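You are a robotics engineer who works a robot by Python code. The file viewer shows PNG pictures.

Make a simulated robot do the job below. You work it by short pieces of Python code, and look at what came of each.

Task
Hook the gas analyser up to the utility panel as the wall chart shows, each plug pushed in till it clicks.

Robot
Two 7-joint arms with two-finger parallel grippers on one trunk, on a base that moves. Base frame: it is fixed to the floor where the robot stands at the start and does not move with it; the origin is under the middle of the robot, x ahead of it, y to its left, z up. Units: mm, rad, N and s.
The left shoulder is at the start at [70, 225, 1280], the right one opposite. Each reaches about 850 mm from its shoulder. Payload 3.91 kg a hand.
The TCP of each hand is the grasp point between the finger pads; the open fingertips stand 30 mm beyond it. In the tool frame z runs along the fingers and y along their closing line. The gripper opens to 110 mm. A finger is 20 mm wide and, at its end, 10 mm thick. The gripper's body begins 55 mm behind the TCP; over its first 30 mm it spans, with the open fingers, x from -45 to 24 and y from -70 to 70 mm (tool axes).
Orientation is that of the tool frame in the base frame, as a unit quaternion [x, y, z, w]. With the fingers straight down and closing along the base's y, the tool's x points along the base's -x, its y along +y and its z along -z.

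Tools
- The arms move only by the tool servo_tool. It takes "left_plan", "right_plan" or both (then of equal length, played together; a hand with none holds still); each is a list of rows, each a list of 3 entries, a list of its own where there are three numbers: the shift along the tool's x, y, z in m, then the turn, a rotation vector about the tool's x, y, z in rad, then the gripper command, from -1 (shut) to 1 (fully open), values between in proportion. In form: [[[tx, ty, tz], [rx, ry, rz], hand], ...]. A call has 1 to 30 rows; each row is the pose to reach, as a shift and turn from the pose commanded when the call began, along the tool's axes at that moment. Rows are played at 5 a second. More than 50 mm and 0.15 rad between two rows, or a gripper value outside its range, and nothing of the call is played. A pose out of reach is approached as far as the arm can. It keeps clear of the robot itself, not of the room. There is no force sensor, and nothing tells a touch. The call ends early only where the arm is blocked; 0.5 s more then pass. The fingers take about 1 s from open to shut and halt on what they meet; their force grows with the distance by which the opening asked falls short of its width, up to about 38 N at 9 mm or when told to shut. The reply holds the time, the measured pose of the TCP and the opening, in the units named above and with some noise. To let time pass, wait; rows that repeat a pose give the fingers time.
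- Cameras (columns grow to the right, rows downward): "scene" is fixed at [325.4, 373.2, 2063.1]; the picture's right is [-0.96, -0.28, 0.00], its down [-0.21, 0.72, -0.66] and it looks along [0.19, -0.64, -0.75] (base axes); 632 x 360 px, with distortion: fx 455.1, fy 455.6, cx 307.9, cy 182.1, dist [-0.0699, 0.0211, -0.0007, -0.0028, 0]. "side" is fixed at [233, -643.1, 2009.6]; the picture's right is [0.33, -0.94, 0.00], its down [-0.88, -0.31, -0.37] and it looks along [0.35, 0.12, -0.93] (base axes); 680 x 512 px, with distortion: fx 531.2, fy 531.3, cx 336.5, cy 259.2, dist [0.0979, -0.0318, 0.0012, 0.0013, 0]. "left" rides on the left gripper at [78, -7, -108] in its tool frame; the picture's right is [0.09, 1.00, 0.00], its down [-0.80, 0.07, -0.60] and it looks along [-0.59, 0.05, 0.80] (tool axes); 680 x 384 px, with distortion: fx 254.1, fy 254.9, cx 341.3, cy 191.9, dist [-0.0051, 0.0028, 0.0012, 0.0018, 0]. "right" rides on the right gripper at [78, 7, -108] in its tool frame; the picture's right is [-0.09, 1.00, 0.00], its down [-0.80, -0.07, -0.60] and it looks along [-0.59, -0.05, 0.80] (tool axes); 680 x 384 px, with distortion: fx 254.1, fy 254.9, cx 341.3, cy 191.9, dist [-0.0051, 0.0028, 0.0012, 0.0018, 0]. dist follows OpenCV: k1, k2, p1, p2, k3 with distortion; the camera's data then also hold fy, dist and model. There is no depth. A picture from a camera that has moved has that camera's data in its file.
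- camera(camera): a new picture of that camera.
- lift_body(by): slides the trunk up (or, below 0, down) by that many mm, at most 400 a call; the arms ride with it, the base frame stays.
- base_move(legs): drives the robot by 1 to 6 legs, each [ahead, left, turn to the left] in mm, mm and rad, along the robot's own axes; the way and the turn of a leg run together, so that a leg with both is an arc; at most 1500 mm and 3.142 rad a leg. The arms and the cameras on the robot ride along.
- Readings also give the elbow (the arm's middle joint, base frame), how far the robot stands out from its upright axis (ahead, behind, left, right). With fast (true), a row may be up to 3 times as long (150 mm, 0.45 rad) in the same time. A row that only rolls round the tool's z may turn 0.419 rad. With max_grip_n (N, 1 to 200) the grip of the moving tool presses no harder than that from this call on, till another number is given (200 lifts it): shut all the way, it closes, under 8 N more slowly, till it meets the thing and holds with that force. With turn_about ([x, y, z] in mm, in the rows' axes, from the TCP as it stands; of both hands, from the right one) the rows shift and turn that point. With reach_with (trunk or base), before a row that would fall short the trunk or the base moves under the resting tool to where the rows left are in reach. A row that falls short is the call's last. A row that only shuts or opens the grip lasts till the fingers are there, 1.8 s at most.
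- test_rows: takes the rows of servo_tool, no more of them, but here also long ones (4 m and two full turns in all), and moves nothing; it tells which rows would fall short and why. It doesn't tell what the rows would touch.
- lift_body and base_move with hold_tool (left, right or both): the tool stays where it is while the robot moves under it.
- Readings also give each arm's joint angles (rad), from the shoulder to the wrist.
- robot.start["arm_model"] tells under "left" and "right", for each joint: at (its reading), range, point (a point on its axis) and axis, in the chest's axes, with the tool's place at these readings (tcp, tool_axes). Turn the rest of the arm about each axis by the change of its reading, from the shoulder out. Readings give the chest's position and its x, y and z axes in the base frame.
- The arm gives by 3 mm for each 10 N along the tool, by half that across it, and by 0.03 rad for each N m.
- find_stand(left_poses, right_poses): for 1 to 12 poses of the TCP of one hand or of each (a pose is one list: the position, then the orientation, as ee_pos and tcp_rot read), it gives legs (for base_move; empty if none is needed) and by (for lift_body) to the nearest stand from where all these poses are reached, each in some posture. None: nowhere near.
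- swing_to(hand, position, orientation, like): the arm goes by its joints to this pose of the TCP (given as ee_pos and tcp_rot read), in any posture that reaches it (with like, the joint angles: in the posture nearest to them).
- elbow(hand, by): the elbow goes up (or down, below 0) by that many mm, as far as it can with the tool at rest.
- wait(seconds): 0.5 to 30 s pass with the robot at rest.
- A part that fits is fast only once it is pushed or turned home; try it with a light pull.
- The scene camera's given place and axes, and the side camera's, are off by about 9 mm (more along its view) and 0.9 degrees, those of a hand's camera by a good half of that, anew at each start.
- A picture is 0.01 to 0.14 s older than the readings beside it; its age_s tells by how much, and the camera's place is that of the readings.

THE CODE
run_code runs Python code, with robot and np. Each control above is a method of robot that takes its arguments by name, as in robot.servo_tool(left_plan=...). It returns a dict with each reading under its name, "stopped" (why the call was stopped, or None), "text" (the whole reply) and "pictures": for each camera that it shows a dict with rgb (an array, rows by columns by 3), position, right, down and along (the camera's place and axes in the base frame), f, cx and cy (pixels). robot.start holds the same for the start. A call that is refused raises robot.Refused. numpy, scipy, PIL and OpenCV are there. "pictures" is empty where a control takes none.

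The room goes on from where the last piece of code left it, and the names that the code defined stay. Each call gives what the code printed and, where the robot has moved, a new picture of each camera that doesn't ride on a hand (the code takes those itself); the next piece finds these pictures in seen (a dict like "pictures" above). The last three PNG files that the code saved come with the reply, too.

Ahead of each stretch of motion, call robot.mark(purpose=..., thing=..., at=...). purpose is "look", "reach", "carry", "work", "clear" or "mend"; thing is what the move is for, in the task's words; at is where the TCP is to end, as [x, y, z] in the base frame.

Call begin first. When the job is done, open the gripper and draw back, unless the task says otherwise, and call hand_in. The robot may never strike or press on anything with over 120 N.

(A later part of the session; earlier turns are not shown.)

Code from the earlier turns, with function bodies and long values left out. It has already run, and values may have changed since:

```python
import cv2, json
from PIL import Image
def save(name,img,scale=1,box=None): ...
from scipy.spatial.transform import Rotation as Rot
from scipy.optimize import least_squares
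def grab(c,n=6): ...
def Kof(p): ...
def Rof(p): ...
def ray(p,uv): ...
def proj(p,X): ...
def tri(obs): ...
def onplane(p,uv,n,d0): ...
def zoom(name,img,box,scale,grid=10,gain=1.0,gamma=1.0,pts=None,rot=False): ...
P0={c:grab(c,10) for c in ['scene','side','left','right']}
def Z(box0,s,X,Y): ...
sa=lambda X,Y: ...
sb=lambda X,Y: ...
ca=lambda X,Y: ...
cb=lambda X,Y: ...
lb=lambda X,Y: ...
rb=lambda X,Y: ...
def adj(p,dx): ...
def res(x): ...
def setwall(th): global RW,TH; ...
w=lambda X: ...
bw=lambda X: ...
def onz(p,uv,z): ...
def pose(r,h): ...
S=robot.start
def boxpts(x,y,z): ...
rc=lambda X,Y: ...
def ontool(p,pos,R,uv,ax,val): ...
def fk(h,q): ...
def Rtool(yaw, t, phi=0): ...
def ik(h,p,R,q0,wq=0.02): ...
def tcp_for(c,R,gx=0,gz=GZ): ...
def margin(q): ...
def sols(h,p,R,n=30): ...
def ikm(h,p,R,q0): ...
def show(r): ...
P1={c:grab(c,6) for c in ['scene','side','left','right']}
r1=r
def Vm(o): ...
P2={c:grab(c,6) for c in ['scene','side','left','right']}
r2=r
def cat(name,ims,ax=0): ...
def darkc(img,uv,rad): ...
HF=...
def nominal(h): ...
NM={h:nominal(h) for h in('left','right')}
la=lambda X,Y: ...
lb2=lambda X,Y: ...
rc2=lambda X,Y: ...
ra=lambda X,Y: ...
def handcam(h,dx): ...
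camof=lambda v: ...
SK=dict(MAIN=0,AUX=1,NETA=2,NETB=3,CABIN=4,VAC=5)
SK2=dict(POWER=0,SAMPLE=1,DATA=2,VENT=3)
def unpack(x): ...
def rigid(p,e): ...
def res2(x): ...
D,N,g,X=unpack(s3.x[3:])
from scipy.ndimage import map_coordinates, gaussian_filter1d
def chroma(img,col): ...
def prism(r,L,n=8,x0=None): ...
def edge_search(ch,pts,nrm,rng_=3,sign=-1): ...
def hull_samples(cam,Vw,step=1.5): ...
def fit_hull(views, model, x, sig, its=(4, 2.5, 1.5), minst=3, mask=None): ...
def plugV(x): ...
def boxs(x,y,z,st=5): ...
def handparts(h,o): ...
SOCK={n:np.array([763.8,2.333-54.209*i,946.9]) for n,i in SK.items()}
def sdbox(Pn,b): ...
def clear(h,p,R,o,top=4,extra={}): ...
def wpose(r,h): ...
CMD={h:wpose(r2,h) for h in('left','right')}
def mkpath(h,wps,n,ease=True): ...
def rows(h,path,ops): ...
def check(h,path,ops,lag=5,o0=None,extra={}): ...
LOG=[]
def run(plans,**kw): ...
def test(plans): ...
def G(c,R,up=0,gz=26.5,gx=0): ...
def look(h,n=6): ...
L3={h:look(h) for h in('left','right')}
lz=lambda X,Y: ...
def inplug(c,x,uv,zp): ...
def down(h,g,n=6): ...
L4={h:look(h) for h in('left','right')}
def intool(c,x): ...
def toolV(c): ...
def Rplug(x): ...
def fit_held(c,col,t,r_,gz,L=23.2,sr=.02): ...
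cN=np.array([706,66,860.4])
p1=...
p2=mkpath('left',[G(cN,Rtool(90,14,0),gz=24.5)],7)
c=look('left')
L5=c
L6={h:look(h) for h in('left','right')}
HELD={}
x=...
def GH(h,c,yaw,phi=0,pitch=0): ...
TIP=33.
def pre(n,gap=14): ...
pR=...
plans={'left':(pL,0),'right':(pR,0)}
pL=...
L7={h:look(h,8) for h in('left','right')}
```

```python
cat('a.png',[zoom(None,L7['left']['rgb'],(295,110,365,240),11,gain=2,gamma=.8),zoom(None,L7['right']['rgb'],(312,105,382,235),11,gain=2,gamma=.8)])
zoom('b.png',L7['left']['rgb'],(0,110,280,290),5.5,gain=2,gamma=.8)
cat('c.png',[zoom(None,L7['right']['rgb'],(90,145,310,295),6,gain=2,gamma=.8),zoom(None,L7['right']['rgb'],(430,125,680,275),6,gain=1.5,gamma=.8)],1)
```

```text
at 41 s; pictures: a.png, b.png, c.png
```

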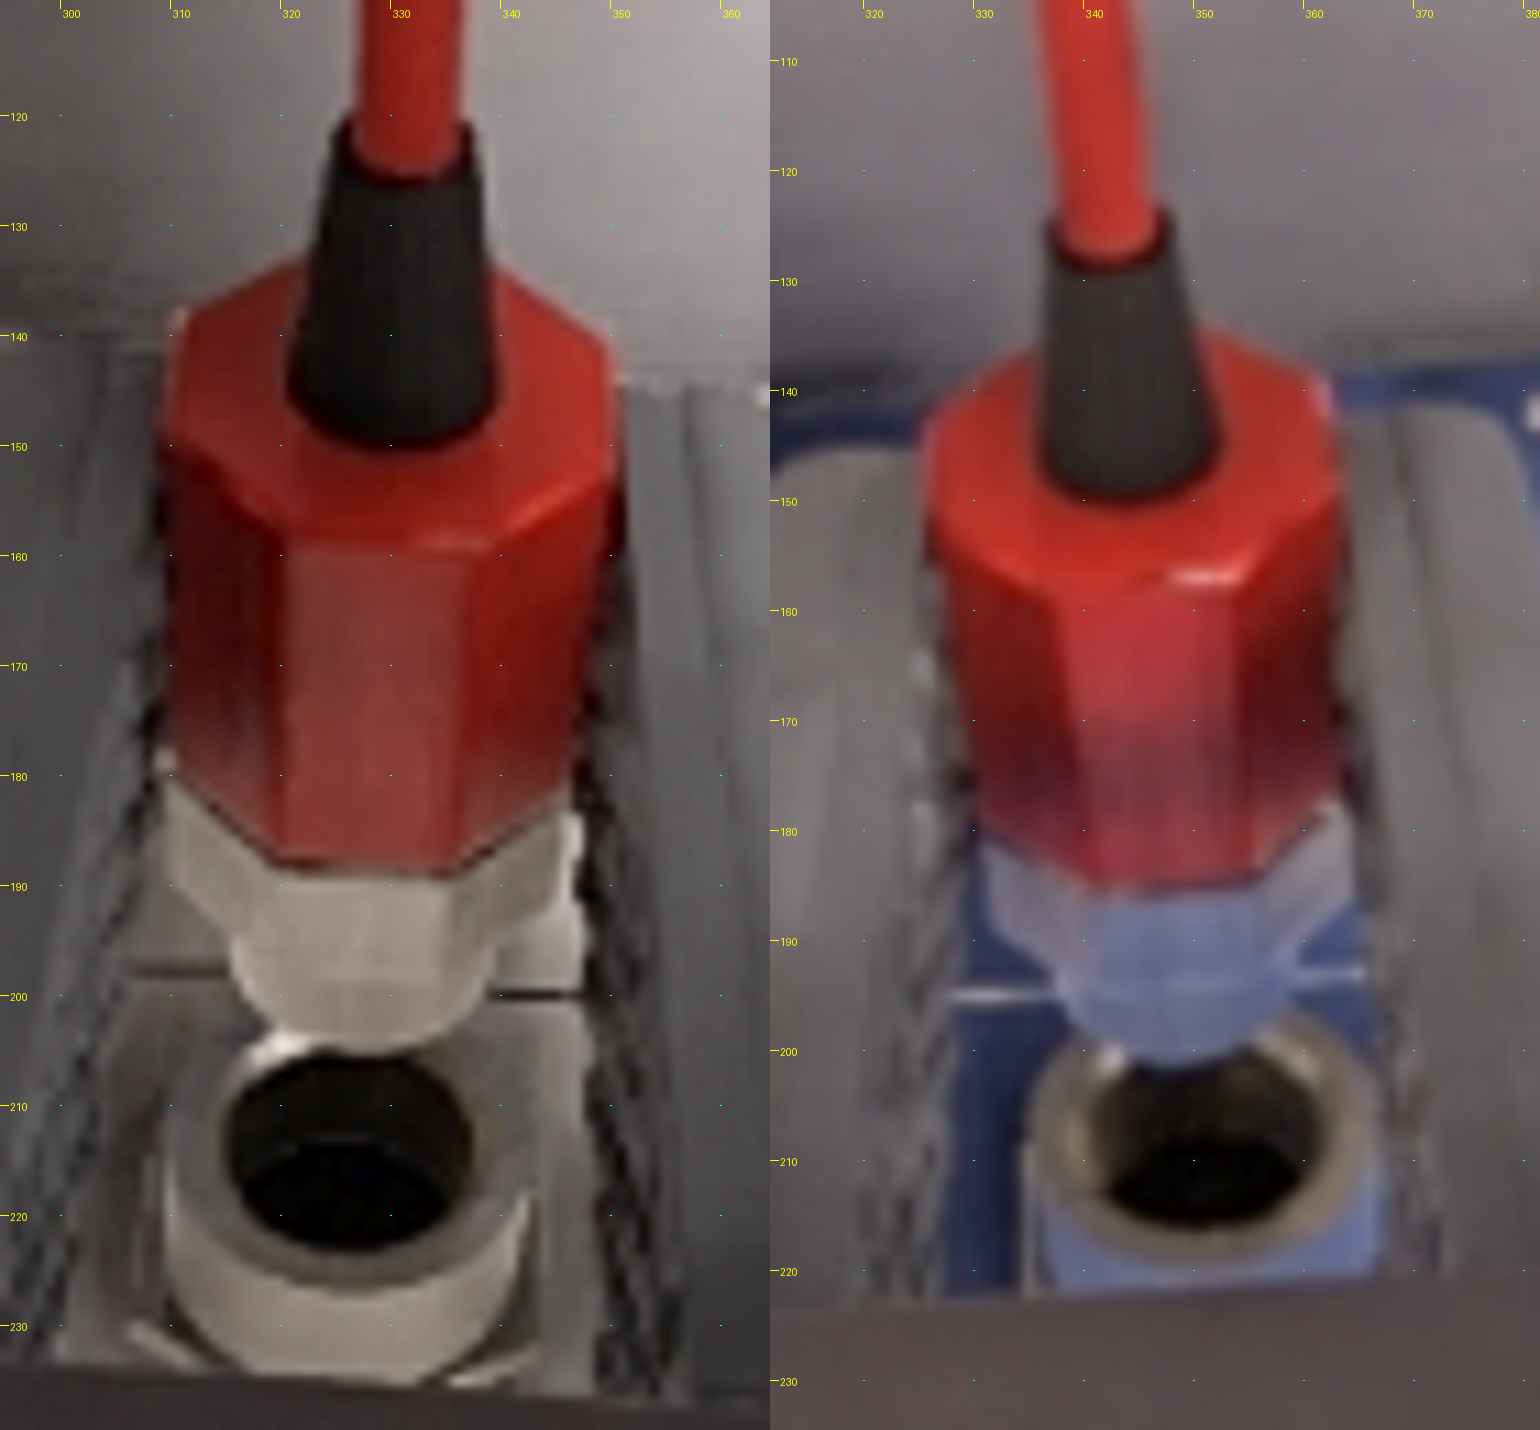

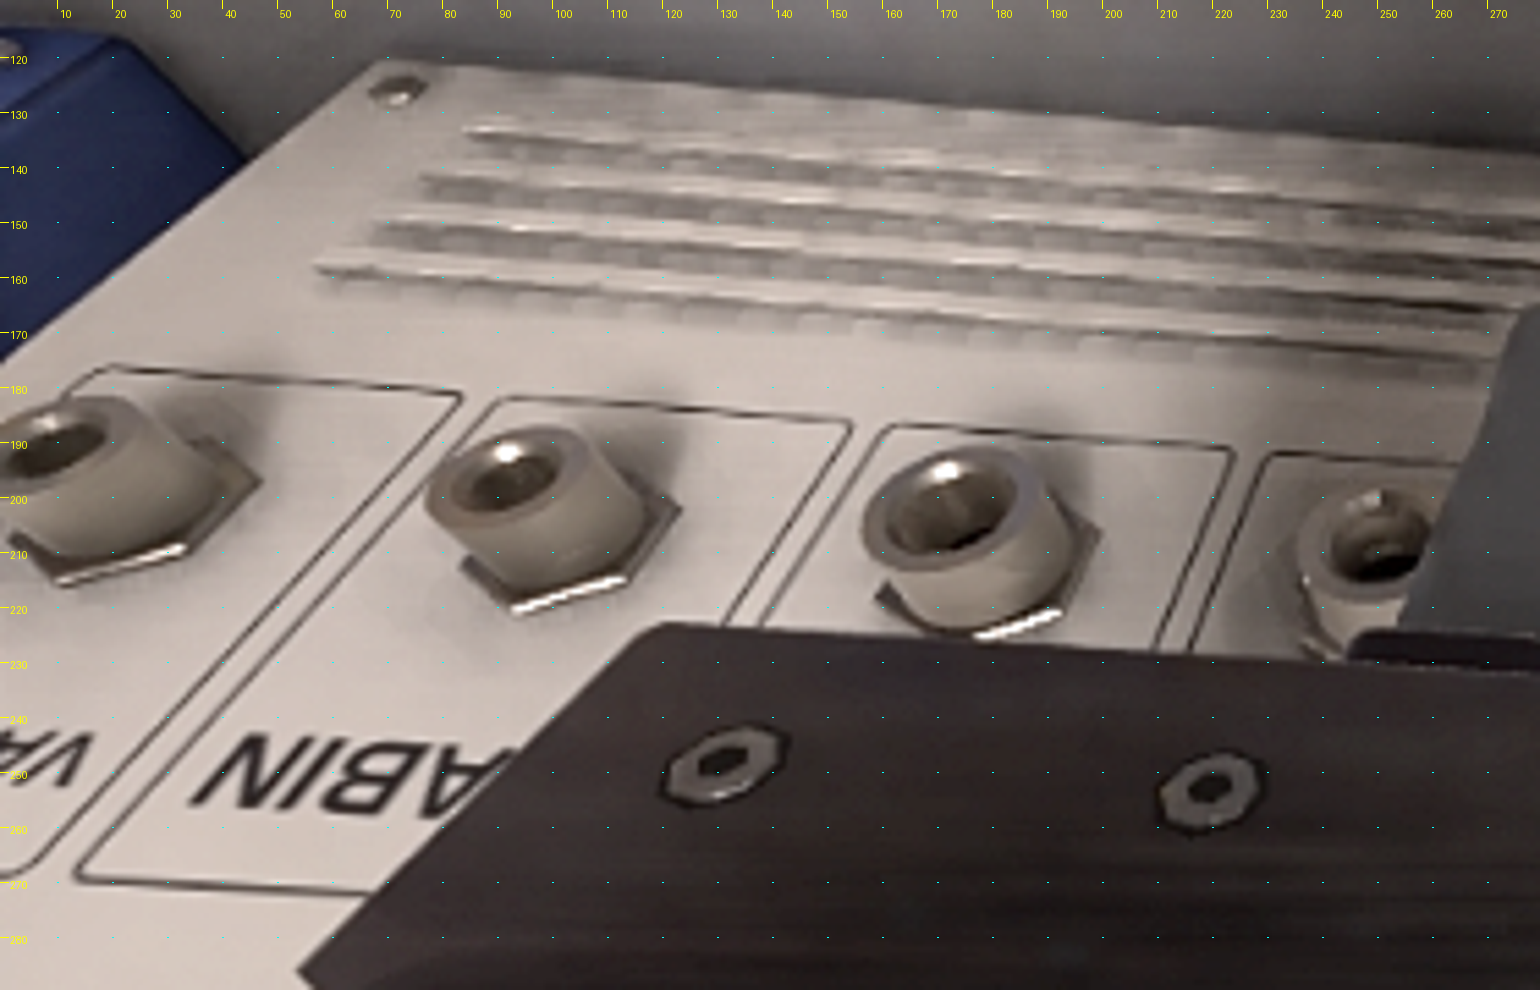

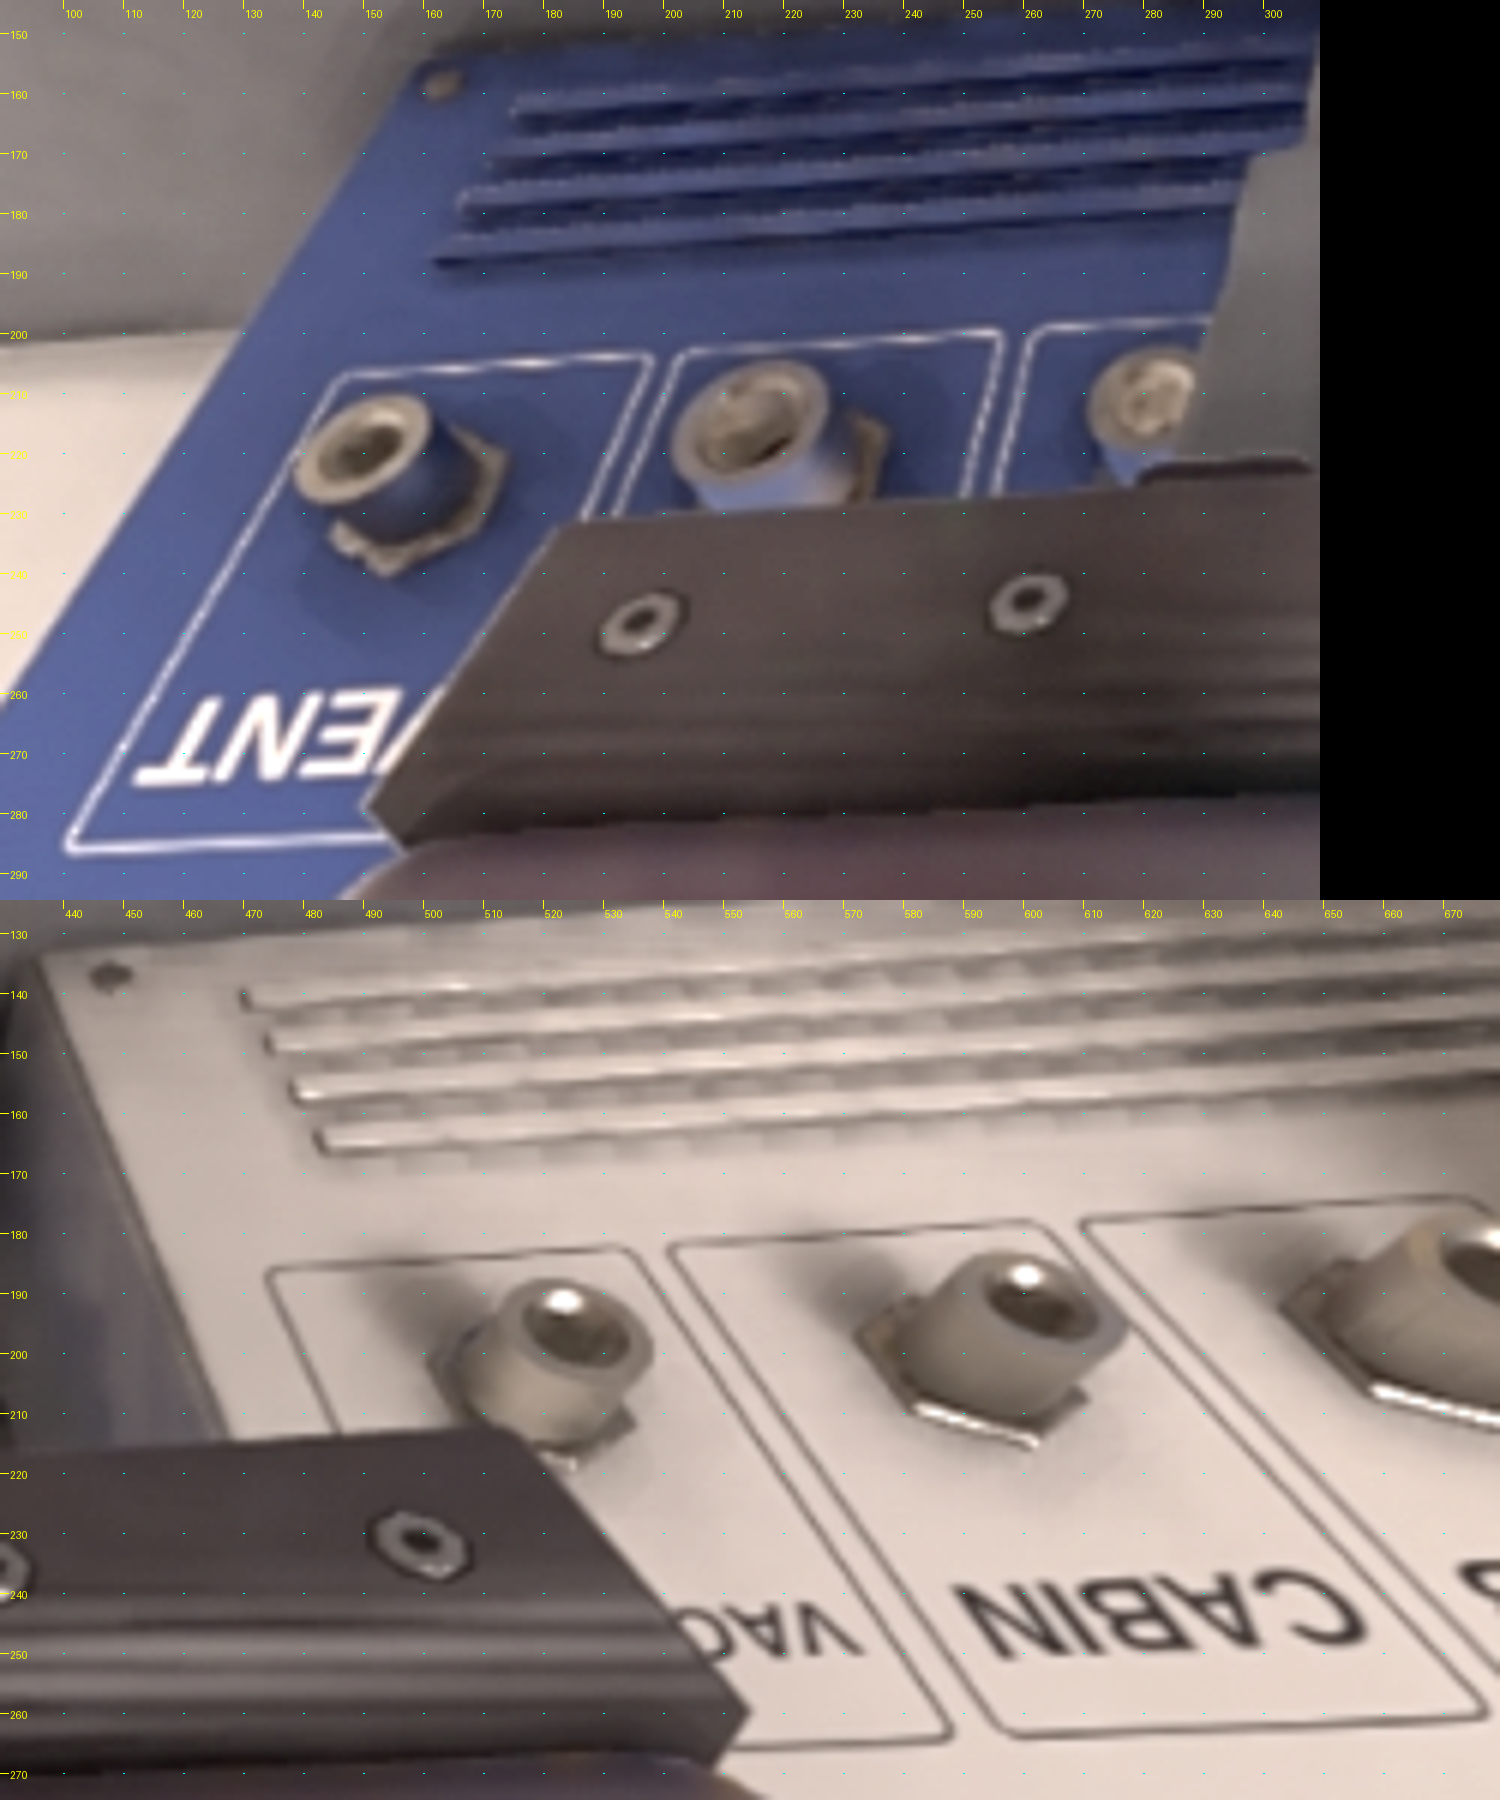

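```python
zb=lambda X,Y:Z((0,110),5.5,X,Y);zc=lambda X,Y:Z((90,145),6,X,Y);zd=lambda X,Y:Z((430,125),6,X,Y);ze=lambda X,Y:Z((160,60),4,X,Y)
def raw(c,h):  # tool pose (base frame) that the picture's data imply
    p,R=c['tool'];return bw(p),RW@R
def raw0(p,h):
    Rt=Rof(p)@NM[h][1].T;return p['position']-Rt@NM[h][0],Rt
VW={'l0':('left',P0['left'],raw0(P0['left'],'left'),S,1),'r0':('right',P0['right'],raw0(P0['right'],'right'),S,1),'r1':('right',P1['right'],raw0(P1['right'],'right'),r1,1),
'l2':('left',P2['left'],raw0(P2['left'],'left'),r2,0),'r2':('right',P2['right'],raw0(P2['right'],'right'),r2,0)}
for k,LL,i in(('3',L3,0),('4',L4,1),('6',L6,4),('7',L7,5)):
    for h in LL: VW[h[0]+k]=(h,LL[h],raw(LL[h],h),LOG[i][0],0)
for k,(h,im,(p,R),rr,pre_) in VW.items():
    pe,Re=pose(rr,h);print(k,w(pe-p).round(1),((pe-p)@R).round(1),(Rot.from_matrix(R.T@Re).as_rotvec()*1000).round(1))
cat('a.png',[zoom(None,L3['right']['rgb'],(400,0,680,260),3.5,gain=1.8,gamma=.8),zoom(None,L4['right']['rgb'],(400,0,680,260),3.5,gain=1.8,gamma=.8)],1)
```

```text
l0 [-0.8  0.1 -1.7] [0.7 0.4 1.7] [-1.4  1.2 -0.3]
r0 [ 0.3 -0.2  0.5] [-0.2 -0.3 -0.5] [-0.   1.4 -0.1]
r1 [-1.2 -0.9  0.9] [-0.4 -1.6 -0.6] [-0.3 -2.5 -0.1]
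l2 [-0.2 -0.3  0.1] [ 0.4  0.1 -0.1] [-0.6  1.  -0.9]
r2 [ 0.  -0.3  0.3] [-0.3 -0.1 -0.2] [0.4 1.1 0.2]
l3 [0.3 0.2 0.5] [-0.1 -0.4 -0.5] [ 1.1 -1.2  1.2]
r3 [-0.4 -0.3 -0.8] [-0.1 -0.6  0.8] [ 1.7 -0.1  2.8]
l4 [0.6 0.  0.9] [ 0.1 -0.7 -0.7] [-1.3  3.2 -0.3]
r4 [ 1.3 -0.5 -0.5] [-0.4  1.2  0.9] [-1.3  3.4  1.9]
l6 [-1.3  0.   0.9] [-0.3  1.3 -0.9] [ 0.4  0.4 -1. ]
r6 [ 1.3 -0.5 -0.4] [-0.4  1.2  0.8] [-0.3  3.4  2.2]
l7 [-1.3 -0.2  0.6] [ 1.1 -0.2 -0.9] [-0.9 -1.6  1.5]
r7 [-0.4 -1.2 -0.2] [ 0.5 -1.2  0.1] [ 1.6  1.  -0.1]
at 41 s; pictures: a.png
```

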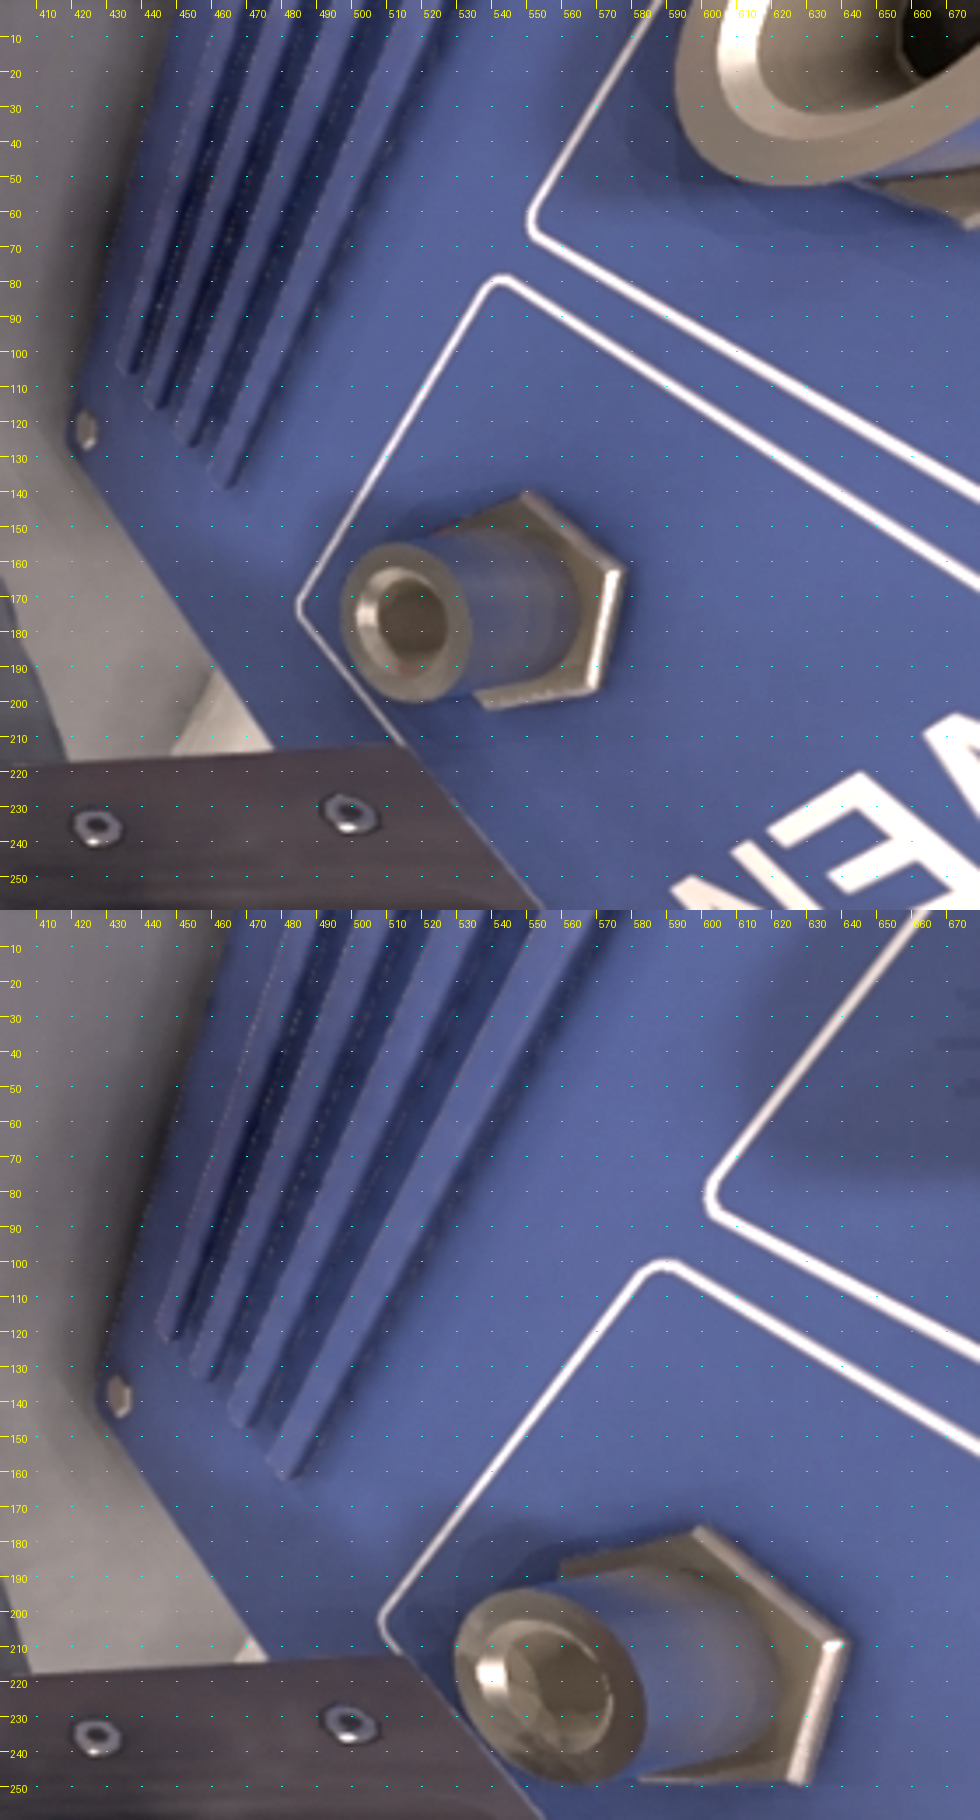

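```python
KC=P0['left'];dist=np.array(KC['dist'],float)
def fproj(Xc):
    x=Xc[:,0]/Xc[:,2];y=Xc[:,1]/Xc[:,2];r2_=x*x+y*y;k=1+dist[0]*r2_+dist[1]*r2_**2
    return np.c_[KC['f']*(x*k+2*dist[2]*x*y+dist[3]*(r2_+2*x*x))+KC['cx'],KC['fy']*(y*k+dist[2]*(r2_+2*y*y)+2*dist[3]*x*y)+KC['cy']]
rv=lambda v:Rot.from_rotvec(v).as_matrix()
def mount(h,d): return NM[h][0]+NM[h][1]@d[:3],NM[h][1]@rv(d[3:])
def camW(h,d,tp,n):
    p,R=tp;p=p+R@n[:3];R=R@rv(n[3:]);m,M=mount(h,d);return p+R@m,R@M
def pj(cw,X): return fproj((np.atleast_2d(X)-cw[0])@cw[1])
def meanpose(a,b): return (a[0]+b[0])/2,Rot.from_matrix([a[1],b[1]]).mean().as_matrix()
VIEW={}
for k,(h,im,(p,R),rr,pre_) in VW.items():
    if k=='r6': continue
    tc=(w(p),RW.T@R);VIEW[k]=dict(h=h,rgb=im['rgb'],tc=tc,te=wpose(rr,h),pre=pre_,o=rr[h+'_grip_width']);VIEW[k]['tp']=meanpose(tc,VIEW[k]['te'])
ALLS=list(SK)+list(SK2);TYP=dict(MAIN=0,AUX=0,POWER=0,NETA=1,NETB=1,DATA=1,CABIN=2,VAC=2,SAMPLE=2,VENT=2)
GN=['dth','af','am','zs','b1','b2','ds','fw','fb','ft','R0','R1','R2','sb1','sb2','sb3','sb4','sz','szt','as','fx','fz','sx','szz','y1','y2']
g0=dict(dth=0,af=777,am=764,zs=948,b1=2.3,b2=-397,ds=54.2,fw=25,fb=24,ft=43,R0=12,R1=10,R2=8.5,sb1=31,sb2=-295,sb3=-358,sb4=-596,sz=860,szt=1077,fx=9.5,fz=30,sx=23,szz=-62.4,y1=24.9,y2=45.4);g0['as']=776
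def sb_(g,n): return g['b1']-g['ds']*SK[n] if n in SK else g['b2']-g['ds']*SK2[n]
def toW(g,X):
    X=np.atleast_2d(np.array(X,float));c=np.array([770,-280,0.]);return (X-c)@rv([0,0,g['dth']]).T+c
def pt(g,key):
    if key[0]=='m': return [g['am'],sb_(g,key[1]),g['zs']]
    if key[0]=='c': return [g['af'],sb_(g,key[1])+key[2]*g['fw'],g['zs']+(g['ft'] if key[3]>0 else -g['fb'])]
    if key[0]=='s': return [g['as'],g['sb%d'%key[1]],g['sz'] if key[2]<0 else g['szt']]
z3=lambda X,Y:Z((400,0),3.5,X,Y)
PT={'l7':[(('s',2,-1),zb(398,91),.4),(('s',1,-1),ze(1012,378),.4),(('m','CABIN'),zb(506,479),1),(('m','NETB'),zb(948,508),1),(('m','AUX'),(326.2,215),1),(('c','VAC',1,-1),zb(466,395),1.5),(('c','CABIN',-1,-1),zb(500,396),1.5),(('c','CABIN',1,-1),zb(856,422),1.5),(('c','NETB',1,-1),zb(1236,449),1.5),(('c','NETA',-1,-1),zb(1267,452),1.5),(('c','CABIN',-1,1),zb(68,880),1.5)],
'r7':[(('s',4,-1),zc(443,84),.4),(('s',2,-1),zd(111,76),.4),(('s',3,-1),ze(899,331),.4),(('m','VENT'),zc(363,449),1),(('m','DATA'),zc(750,423),1),(('m','POWER'),(350.9,207.7),1),(('m','VAC'),zd(577,433),1),(('m','CABIN'),zd(1043,403),1),(('c','VENT',-1,-1),zc(340,375),1.5),(('c','VENT',1,-1),zc(655,354),1.5),(('c','VENT',-1,1),zc(65,852),1.5),(('c','DATA',1,-1),zc(1004,331),1.5),(('c','VAC',-1,-1),zd(263,371),1.5),(('c','VAC',1,1),zd(959,841),1.5),(('c','CABIN',1,-1),zd(1043,320),1.5),(('c','CABIN',1,1),zd(1441,818),1.5)],
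'l0':[(('s',2,1),lb(246,523),.5),(('s',2,-1),lb(607,256),.5),(('s',1,-1),lb(1195,447),.7),(('s',3,1),lb(43,472),.5),(('s',3,-1),lb(473,215),.5)],
'r0':[(('s',4,1),rb(302,1157),.5),(('s',4,-1),rb(711,725),.5),(('s',3,-1),rb(1289,838),.5),(('s',2,-1),rb(1431,863),.5),(('m','VENT'),rb(690,851),1)],
'r1':[(('m','NETB'),Z((540,190),8,608,538),1),(('c','NETB',-1,-1),Z((540,190),8,303,433),1.5),(('c','NETB',1,-1),Z((540,190),8,885,263),1.5),(('c','NETB',-1,1),Z((540,190),8,620,1128),1.5)],
'l2':[(('s',1,-1),la(1046,635),.6),(('m','MAIN'),la(660,408),2),(('c','MAIN',1,-1),la(797,795),2),(('c','MAIN',1,1),la(108,1372),3)],
'r2':[(('s',4,-1),ra(110,431),.6),(('m','VENT'),ra(507,660),1),(('c','VENT',-1,-1),ra(345,715),2),(('c','VENT',1,-1),ra(858,188),2),(('c','VENT',-1,1),ra(683,1432),2)],
'r3':[(('s',4,-1),z3(87,430),.6),(('m','VENT'),z3(406,622),1),(('c','VENT',-1,-1),z3(294,607),2),(('c','VENT',1,-1),z3(496,270),2)],
'r4':[(('s',4,-1),z3(119,487),.6),(('m','VENT'),z3(548,775),1.5),(('c','VENT',-1,-1),z3(376,710),2),(('c','VENT',1,-1),z3(657,346),2)],
'l3':[(('s',1,-1),lz(362,320),.8),(('c','MAIN',1,-1),lz(124,284),2)],'l4':[(('s',1,-1),Z((260,60),5,268,164),.8)],'l6':[]}
vk=list(VIEW);EDG={k:[] for k in vk}
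def unp(x):
    return {'left':x[:6],'right':x[6:12]},x[12:15],dict(zip(GN,x[15:15+len(GN)])),dict(zip(vk,x[15+len(GN):].reshape(-1,6)))
def vcam(k,Dm,e,n):
    v=VIEW[k];p,R=v['tp']
    if v['pre']:
        c=np.array([700,-280,0.]);Rz=rv([0,0,e[2]]);p=Rz@(p-c)+c+[e[0],e[1],0];R=Rz@R
    return camW(v['h'],Dm[v['h']],(p,R),n)
def curve(g,kind,n,u):
    b=sb_(g,n);o=np.ones_like(u)
    if kind=='B': X=np.c_[g['af']*o,b+u*g['fw'],(g['zs']-g['fb'])*o]
    if kind=='T': X=np.c_[g['af']*o,b+u*g['fw'],(g['zs']+g['ft'])*o]
    if kind in'LR': X=np.c_[g['af']*o,(b+(1 if kind=='L' else -1)*g['fw'])*o,g['zs']-g['fb']+(u+1)/2*(g['fb']+g['ft'])]
    if kind=='O': Rr=g['R%d'%TYP[n]];X=np.c_[g['am']*o,b+Rr*np.cos(u),g['zs']+Rr*np.sin(u)]
    return toW(g,X)
def edres(cw,g,E):
    return [((pj(cw,curve(g,kind,n,u))-q)*Nn).sum(1)/sg for kind,n,u,q,Nn,sg in E]
def res3(x):
    Dm,e,g,Nn=unp(x);r=[e/[3,3,.003],[(g['fx']-9.7)/.4,(g['fz']-30)/.4,(g['as']-g['af']+1)/1]]+[Dm[h]/[4,4,6,.007,.007,.007] for h in Dm]
    r.append([(g[k]-g0[k])/10 for k in GN])
    for k in vk:
        r.append(Nn[k]/[.45,.45,.45,.001,.001,.001]);cw=vcam(k,Dm,e,Nn[k])
        if PT[k]: r.append(((pj(cw,toW(g,[pt(g,a) for a,_,_ in PT[k]]))-np.array([b for _,b,_ in PT[k]]))/np.array([s for _,_,s in PT[k]])[:,None]).ravel())
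        r+=edres(cw,g,EDG[k])
    for h in Dm:
        cw=mount(h,Dm[h]);fx_,fz_=g['fx'],g['fz']
        r.append(((pj(cw,[[fx_,-54.9,fz_],[-fx_,-54.9,fz_],[fx_,54.9,fz_],[-fx_,54.9,fz_]])-HF[h]['tips'])/.35).ravel())
        r.append(((pj(cw,[[g['sx'],y,g['szz']] for y in(-g['y2'],-g['y1'],g['y1'],g['y2'])])-HF[h]['scr'])/.2).ravel())
    return np.concatenate(r)
xB=np.r_[D['left'],D['right'],0,0,0,[g0[k] for k in GN],np.zeros(6*len(vk))]
xsc=np.r_[np.tile([1,1,1,.002,.002,.002],2),1,1,.002,.002,np.ones(len(GN)-1),np.tile([1,1,1,.002,.002,.002],len(vk))]
def report(s):
    Dm,e,g,Nn=unp(s.x);print(Dm,e,{k:round(v,3) for k,v in g.items()},sep='\n')
    for k in vk:
        v=VIEW[k];print(k,Nn[k][:3].round(1),(Nn[k][3:]*1000).round(1),'cam would be',((v['tc'][0]-v['tp'][0])@v['tp'][1]).round(1),(Rot.from_matrix(v['tp'][1].T@v['tc'][1]).as_rotvec()*1000).round(1))
    print('cost',s.cost,len(s.fun))
s=least_squares(res3,xB,x_scale=xsc,max_nfev=12);xB=s.x;report(s)
```

```text
{'left': array([6.154, 1.599, 6.841, 0.002, 0.006, 0.001]), 'right': array([-2.427,  3.471, -6.923,  0.   , -0.001, -0.005])}
[ 0.152 -0.41  -0.003]
{'dth': np.float64(-0.001), 'af': np.float64(778.155), 'am': np.float64(764.073), 'zs': np.float64(948.786), 'b1': np.float64(2.862), 'b2': np.float64(-397.244), 'ds': np.float64(54.222), 'fw': np.float64(24.822), 'fb': np.float64(24.512), 'ft': np.float64(46.837), 'R0': np.float64(12.0), 'R1': np.float64(10.0), 'R2': np.float64(8.5), 'sb1': np.float64(31.154), 'sb2': np.float64(-296.047), 'sb3': np.float64(-360.046), 'sb4': np.float64(-597.84), 'sz': np.float64(859.379), 'szt': np.float64(1075.463), 'as': np.float64(777.506), 'fx': np.float64(9.514), 'fz': np.float64(29.566), 'sx': np.float64(23.044), 'szz': np.float64(-62.974), 'y1': np.float64(25.003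), 'y2': np.float64(45.555)}
l0 [0. 0. 0.] [-0.1  0.1  0. ] cam would be [-0.4 -0.2 -0.9] [ 0.7 -0.6  0.1]
r0 [ 0.3 -0.4 -0.2] [0.8 0.1 0.9] cam would be [0.1 0.2 0.2] [ 0.  -0.7  0.1]
r1 [ 0.3  0.4 -0.1] [-0.2  0.  -0.5] cam would be [0.2 0.8 0.3] [0.2 1.2 0.1]
l2 [ 0.3 -0.5 -0.2] [0.1 0.1 0.1] cam would be [-0.2 -0.1  0. ] [ 0.3 -0.5  0.4]
r2 [ 0.1  0.4 -0.2] [-0.1 -0.   0. ] cam would be [0.2 0.  0.1] [-0.2 -0.5 -0.1]
l3 [ 0.3 -0.4  0. ] [ 0.  0. -0.] cam would be [0.1 0.2 0.3] [-0.5  0.6 -0.6]
r3 [0.7 0.3 0.1] [-0.   0.2 -0.2] cam would be [ 0.   0.3 -0.4] [-0.9  0.  -1.4]
l4 [0.3 0.1 0.1] [-0.  0.  0.] cam would be [-0.   0.4  0.4] [ 0.6 -1.6  0.1]
r4 [ 0.1 -0.2  0.4] [-0.1  0.1 -0.1] cam would be [ 0.2 -0.6 -0.4] [ 0.6 -1.7 -0.9]
l6 [-0.  0.  0.] [-0. -0.  0.] cam would be [ 0.1 -0.6  0.4] [-0.2 -0.2  0.5]
l7 [ 0.7  0.4 -0.1] [-0.3  0.3  0.4] cam would be [-0.6  0.1  0.5] [ 0.4  0.8 -0.8]
r7 [ 0.4 -0.2 -0.4] [-0.  -0.2 -0.1] cam would be [-0.2  0.6 -0. ] [-0.8 -0.5  0.1]
cost 50.3522694241667 270
at 41 s; pictures: none, as the robot has not moved
```

```python
def handmask(h,d,o,held=None):
    M=np.zeros((384,680),np.uint8);cw=mount(h,d)
    parts=[boxpts((-24,24),(-57,57),(-52,-72)),boxpts((-25,25),(-57,57),(-72,-95))]
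    for s_ in(-1,1): parts+=[boxpts((-10.5,10.5),(s_*(o/2-.5),s_*(o/2+9)),(0,30.5)),boxpts((-11,11),(s_*(o/2-.5),s_*(o/2+14)),(2,-40)),boxpts((-14,14),(s_*(o/2-2),s_*(o/2+16)),(-38,-52))]
    if held is not None: parts+=held
    for B_ in parts:
        Xc=(B_-cw[0])@cw[1];uv=np.c_[KC['f']*Xc[:,0]/Xc[:,2]+KC['cx'],KC['fy']*Xc[:,1]/Xc[:,2]+KC['cy']]
        cv2.fillConvexPoly(M,cv2.convexHull(np.round(uv).astype(np.int32)),1)
    M[290:,100:600]=1
    return M
def cyl(r,x0,x1,n=16): return np.array([[x,r*np.cos(t),r*np.sin(t)] for x in(x0,x1) for t in np.arange(n)*2*np.pi/n])
def ridge(ch,pts,nrm,rg,sign):
    s=np.arange(-rg-4,rg+4.01,.25);out=[];st=[]
    for p,n in zip(pts,nrm):
        t=np.array([-n[1],n[0]])
        v=np.mean([map_coordinates(ch,[(p[1]+k*t[1]+s*n[1]),(p[0]+k*t[0]+s*n[0])],order=1,mode='nearest') for k in(-1.5,-.5,.5,1.5)],0)*sign
        gr=gaussian_filter1d(v,3.5)-gaussian_filter1d(v,7)
        i=np.argmax(gr[16:-16])+16;dd=gr[i-1]-2*gr[i]+gr[i+1]
        out.append(s[i]+(0.25*np.clip(.5*(gr[i-1]-gr[i+1])/dd,-1,1) if dd<0 else 0));st.append(gr[i])
    return np.array(out),np.array(st)
def edge_rgb(rgb,pts,nrm,rg):
    s=np.arange(-rg-1.5,rg+1.51,.25);out=[];st=[];chs=[rgb[...,i].astype(float) for i in range(3)]
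    for p,n in zip(pts,nrm):
        gr=np.sqrt(sum((gaussian_filter1d(map_coordinates(ch,[p[1]+s*n[1],p[0]+s*n[0]],order=1,mode='nearest'),2,order=1)*4)**2 for ch in chs))
        i=np.argmax(gr[6:-6])+6;dd=gr[i-1]-2*gr[i]+gr[i+1]
        out.append(s[i]+(0.25*np.clip(.5*(gr[i-1]-gr[i+1])/dd,-1,1) if dd<0 else 0));st.append(gr[i])
    return np.array(out),np.array(st)
def measure(h,rgb,cw,g,hm,rg=1.5,rgo=1.2,circ=True):
    E=[];gray=rgb.astype(float)[...,:2].mean(2);hm=cv2.dilate(hm,np.ones((5,5),np.uint8));sm=hm.copy()
    def front(X):
        Xc=(X-cw[0])@cw[1];return (Xc[:,2]>15)&(np.hypot(Xc[:,0],Xc[:,1])<1.6*Xc[:,2])
    for n in ALLS:
        X=toW(g,np.vstack([cyl(g['R%d'%TYP[n]]+1,g['am'],g['af']),cyl(g['R%d'%TYP[n]]+5,g['af']-2,g['af'])])+[0,sb_(g,n),g['zs']])
        if front(X).all(): cv2.fillConvexPoly(sm,cv2.convexHull(np.round(pj(cw,X)).astype(np.int32)),1)
    sm=cv2.dilate(sm,np.ones((3,3),np.uint8))
    for n in ALLS:
        for kind in 'BTLR'+('O' if circ else ''):
            u=np.linspace(-.85,.85,12) if kind!='O' else np.arange(28)*2*np.pi/28
            X=curve(g,kind,n,u);uv=pj(cw,X);d=pj(cw,curve(g,kind,n,u+1e-3))-uv;ln=np.linalg.norm(d,axis=1);Nn=np.c_[d[:,1],-d[:,0]]/ln[:,None]
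            ok=front(X)&(uv[:,0]>4)&(uv[:,0]<675)&(uv[:,1]>4)&(uv[:,1]<379)
            iu=np.clip(np.round(uv).astype(int),0,[679,383]);ok&=(hm if kind=='O' else sm)[iu[:,1],iu[:,0]]==0
            if ok.sum()<2: continue
            u,uv,Nn,X=u[ok],uv[ok],Nn[ok],X[ok];dist_=np.linalg.norm(X-cw[0],axis=1).mean()
            if dist_>330: continue
            if kind=='O': o,st=edge_rgb(rgb,uv,Nn,rgo);ok=(st>6)&(abs(o)<rgo-.1);sg=.45
            else: o,st=ridge(gray,uv,Nn,rg,-1 if n in SK else 1);ok=(st>1.2)&(abs(o)<rg-.1);sg=.25
            if ok.sum()>1: E.append((kind,n,u[ok],(uv+o[:,None]*Nn)[ok],Nn[ok],sg*max(1,130/dist_)))
    return E
def heldparts(x,r_):
    return [cyl(r_*1.1,-12,22)@Rplug(x).T+x[:3],cyl(r_-3,22,33)@Rplug(x).T+x[:3],cyl(6,-120,-12)@Rplug(x).T+x[:3]]
for it,(rg,rgo) in enumerate([(2.5,2),(1.5,1.2),(1,.9)]):
    Dm,e,g,Nn=unp(xB)
    for k in vk:
        v=VIEW[k];hm=handmask(v['h'],Dm[v['h']],v['o'],heldparts(HELD[v['h']],11) if k[1] in'467' else None)
        EDG[k]=measure(v['h'],v['rgb'],vcam(k,Dm,e,Nn[k]),g,hm,rg,rgo)
    if it==0:
        for k in PT: PT[k]=[(a,b,s_*(4 if a[0]!='s' else 1.5)) for a,b,s_ in PT[k]]
    s=least_squares(res3,xB,x_scale=xsc,max_nfev=8,loss='soft_l1');xB=s.x
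report(s);Dm,e,g,Nn=unp(xB)
cov=np.linalg.inv(s.jac.T@s.jac);sd=np.sqrt(np.diag(cov));print(sd[:12].round(4),dict(zip(GN,sd[15:].round(2))))
for k in vk:
    rr=[a*E_[5] for a,E_ in zip(edres(vcam(k,Dm,e,Nn[k]),g,EDG[k]),EDG[k])]
    if rr: print(k,len(np.concatenate(rr)),np.median(abs(np.concatenate(rr))).round(2))
def overlay(rgb,cw,g,box,sc,extra=None):
    pts=np.vstack([pj(cw,curve(g,kind,n,np.linspace(-1,1,5) if kind!='O' else np.arange(12)*np.pi/6)) for n in ALLS for kind in'BTLRO'])
    if extra is not None: pts=np.vstack([pts,extra])
    return zoom(None,rgb,box,sc,grid=20,gain=1.8,gamma=.8,pts=pts)
cat('a.png',[overlay(VIEW[k]['rgb'],vcam(k,Dm,e,Nn[k]),g,b,4) for k,b in(('l7',(50,150,440,280)),('r7',(90,170,480,300)),('r3',(420,70,680,220)))],1)
```

```text
code32:42: RuntimeWarning: invalid value encountered in cast
  iu=np.clip(np.round(uv).astype(int),0,[679,383]);ok&=(hm if kind=='O' else sm)[iu[:,1],iu[:,0]]==0
{'left': array([6.249, 1.603, 6.558, 0.002, 0.005, 0.001]), 'right': array([-2.428,  3.47 , -7.02 ,  0.001, -0.002, -0.005])}
[-0.199  0.505 -0.001]
{'dth': np.float64(-0.001), 'af': np.float64(777.537), 'am': np.float64(763.574), 'zs': np.float64(948.538), 'b1': np.float64(3.019), 'b2': np.float64(-397.176), 'ds': np.float64(54.164), 'fw': np.float64(24.833), 'fb': np.float64(23.908), 'ft': np.float64(47.868), 'R0': np.float64(12.189), 'R1': np.float64(10.16), 'R2': np.float64(8.423), 'sb1': np.float64(31.032), 'sb2': np.float64(-296.01), 'sb3': np.float64(-359.932), 'sb4': np.float64(-597.041), 'sz': np.float64(859.886), 'szt': np.float64(1075.72), 'as': np.float64(777.036), 'fx': np.float64(9.558), 'fz': np.float64(29.637), 'sx': np.float64(23.898), 'szz': np.float64(-63.749), 'y1': np.float64(24.662), 'y2': np.float64(44.938)}
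l0 [ 0.1 -0.  -0. ] [0.  0.1 0.2] cam would be [-0.4 -0.2 -0.9] [ 0.7 -0.6  0.1]
r0 [ 0.2 -0.4 -0.1] [0.5 0.1 0.8] cam would be [0.1 0.2 0.2] [ 0.  -0.7  0.1]
r1 [ 0.3  0.4 -0.2] [-0.2 -0.1 -0.9] cam would be [0.2 0.8 0.3] [0.2 1.2 0.1]
l2 [ 0.2 -0.4 -0.5] [-0.2  0.3 -0. ] cam would be [-0.2 -0.1  0. ] [ 0.3 -0.5  0.4]
r2 [0.4 0.5 0.1] [-0.2  0.1 -0.3] cam would be [0.2 0.  0.1] [-0.2 -0.5 -0.1]
l3 [ 0.5 -0.6 -0.2] [-0.1  0.2 -0.2] cam would be [0.1 0.2 0.3] [-0.5  0.6 -0.6]
r3 [0.9 0.4 0.5] [-0.3  1.   0.2] cam would be [ 0.   0.3 -0.4] [-0.9  0.  -1.4]
l4 [0.4 0.2 0.3] [ 0.  -0.   0.1] cam would be [-0.   0.4  0.4] [ 0.6 -1.6  0.1]
r4 [-0.2 -0.1  1. ] [ 0.3 -0.1 -0.1] cam would be [ 0.2 -0.6 -0.4] [ 0.6 -1.7 -0.9]
l6 [0. 0. 0.] [-0.  0.  0.] cam would be [ 0.1 -0.6  0.4] [-0.2 -0.2  0.5]
l7 [ 1.   0.8 -0.5] [ 0.2 -0.2  0.2] cam would be [-0.6  0.1  0.5] [ 0.4  0.8 -0.8]
r7 [ 0.7  0.1 -0.6] [ 0.  -0.6  0.6] cam would be [-0.2  0.6 -0. ] [-0.8 -0.5  0.1]
cost 85.74604498216638 985
[0.089 0.358 0.525 0.001 0.001 0.001 0.143 0.363 0.519 0.001 0.001 0.001] {'dth': np.float64(0.0), 'af': np.float64(0.3), 'am': np.float64(0.29), 'zs': np.float64(0.63), 'b1': np.float64(0.38), 'b2': np.float64(0.31), 'ds': np.float64(0.06), 'fw': np.float64(0.03), 'fb': np.float64(0.06), 'ft': np.float64(0.07), 'R0': np.float64(0.04), 'R1': np.float64(0.04), 'R2': np.float64(0.02), 'sb1': np.float64(0.52), 'sb2': np.float64(0.49), 'sb3': np.float64(0.63), 'sb4': np.float64(0.66), 'sz': np.float64(0.8), 'szt': np.float64(1.12), 'as': np.float64(0.42), 'fx': np.float64(0.11), 'fz': np.float64(0.56), 'sx': np.float64(1.2), 'szz': np.float64(1.18), 'y1': np.float64(0.55), 'y2': np.float64(1.0)}
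r1 47 0.06
l2 39 0.04
r2 66 0.04
l3 19 0.03
r3 70 0.07
l4 16 0.05
r4 41 0.03
l6 4 0.03
l7 162 0.09
r7 251 0.1
at 41 s; pictures: a.png
```

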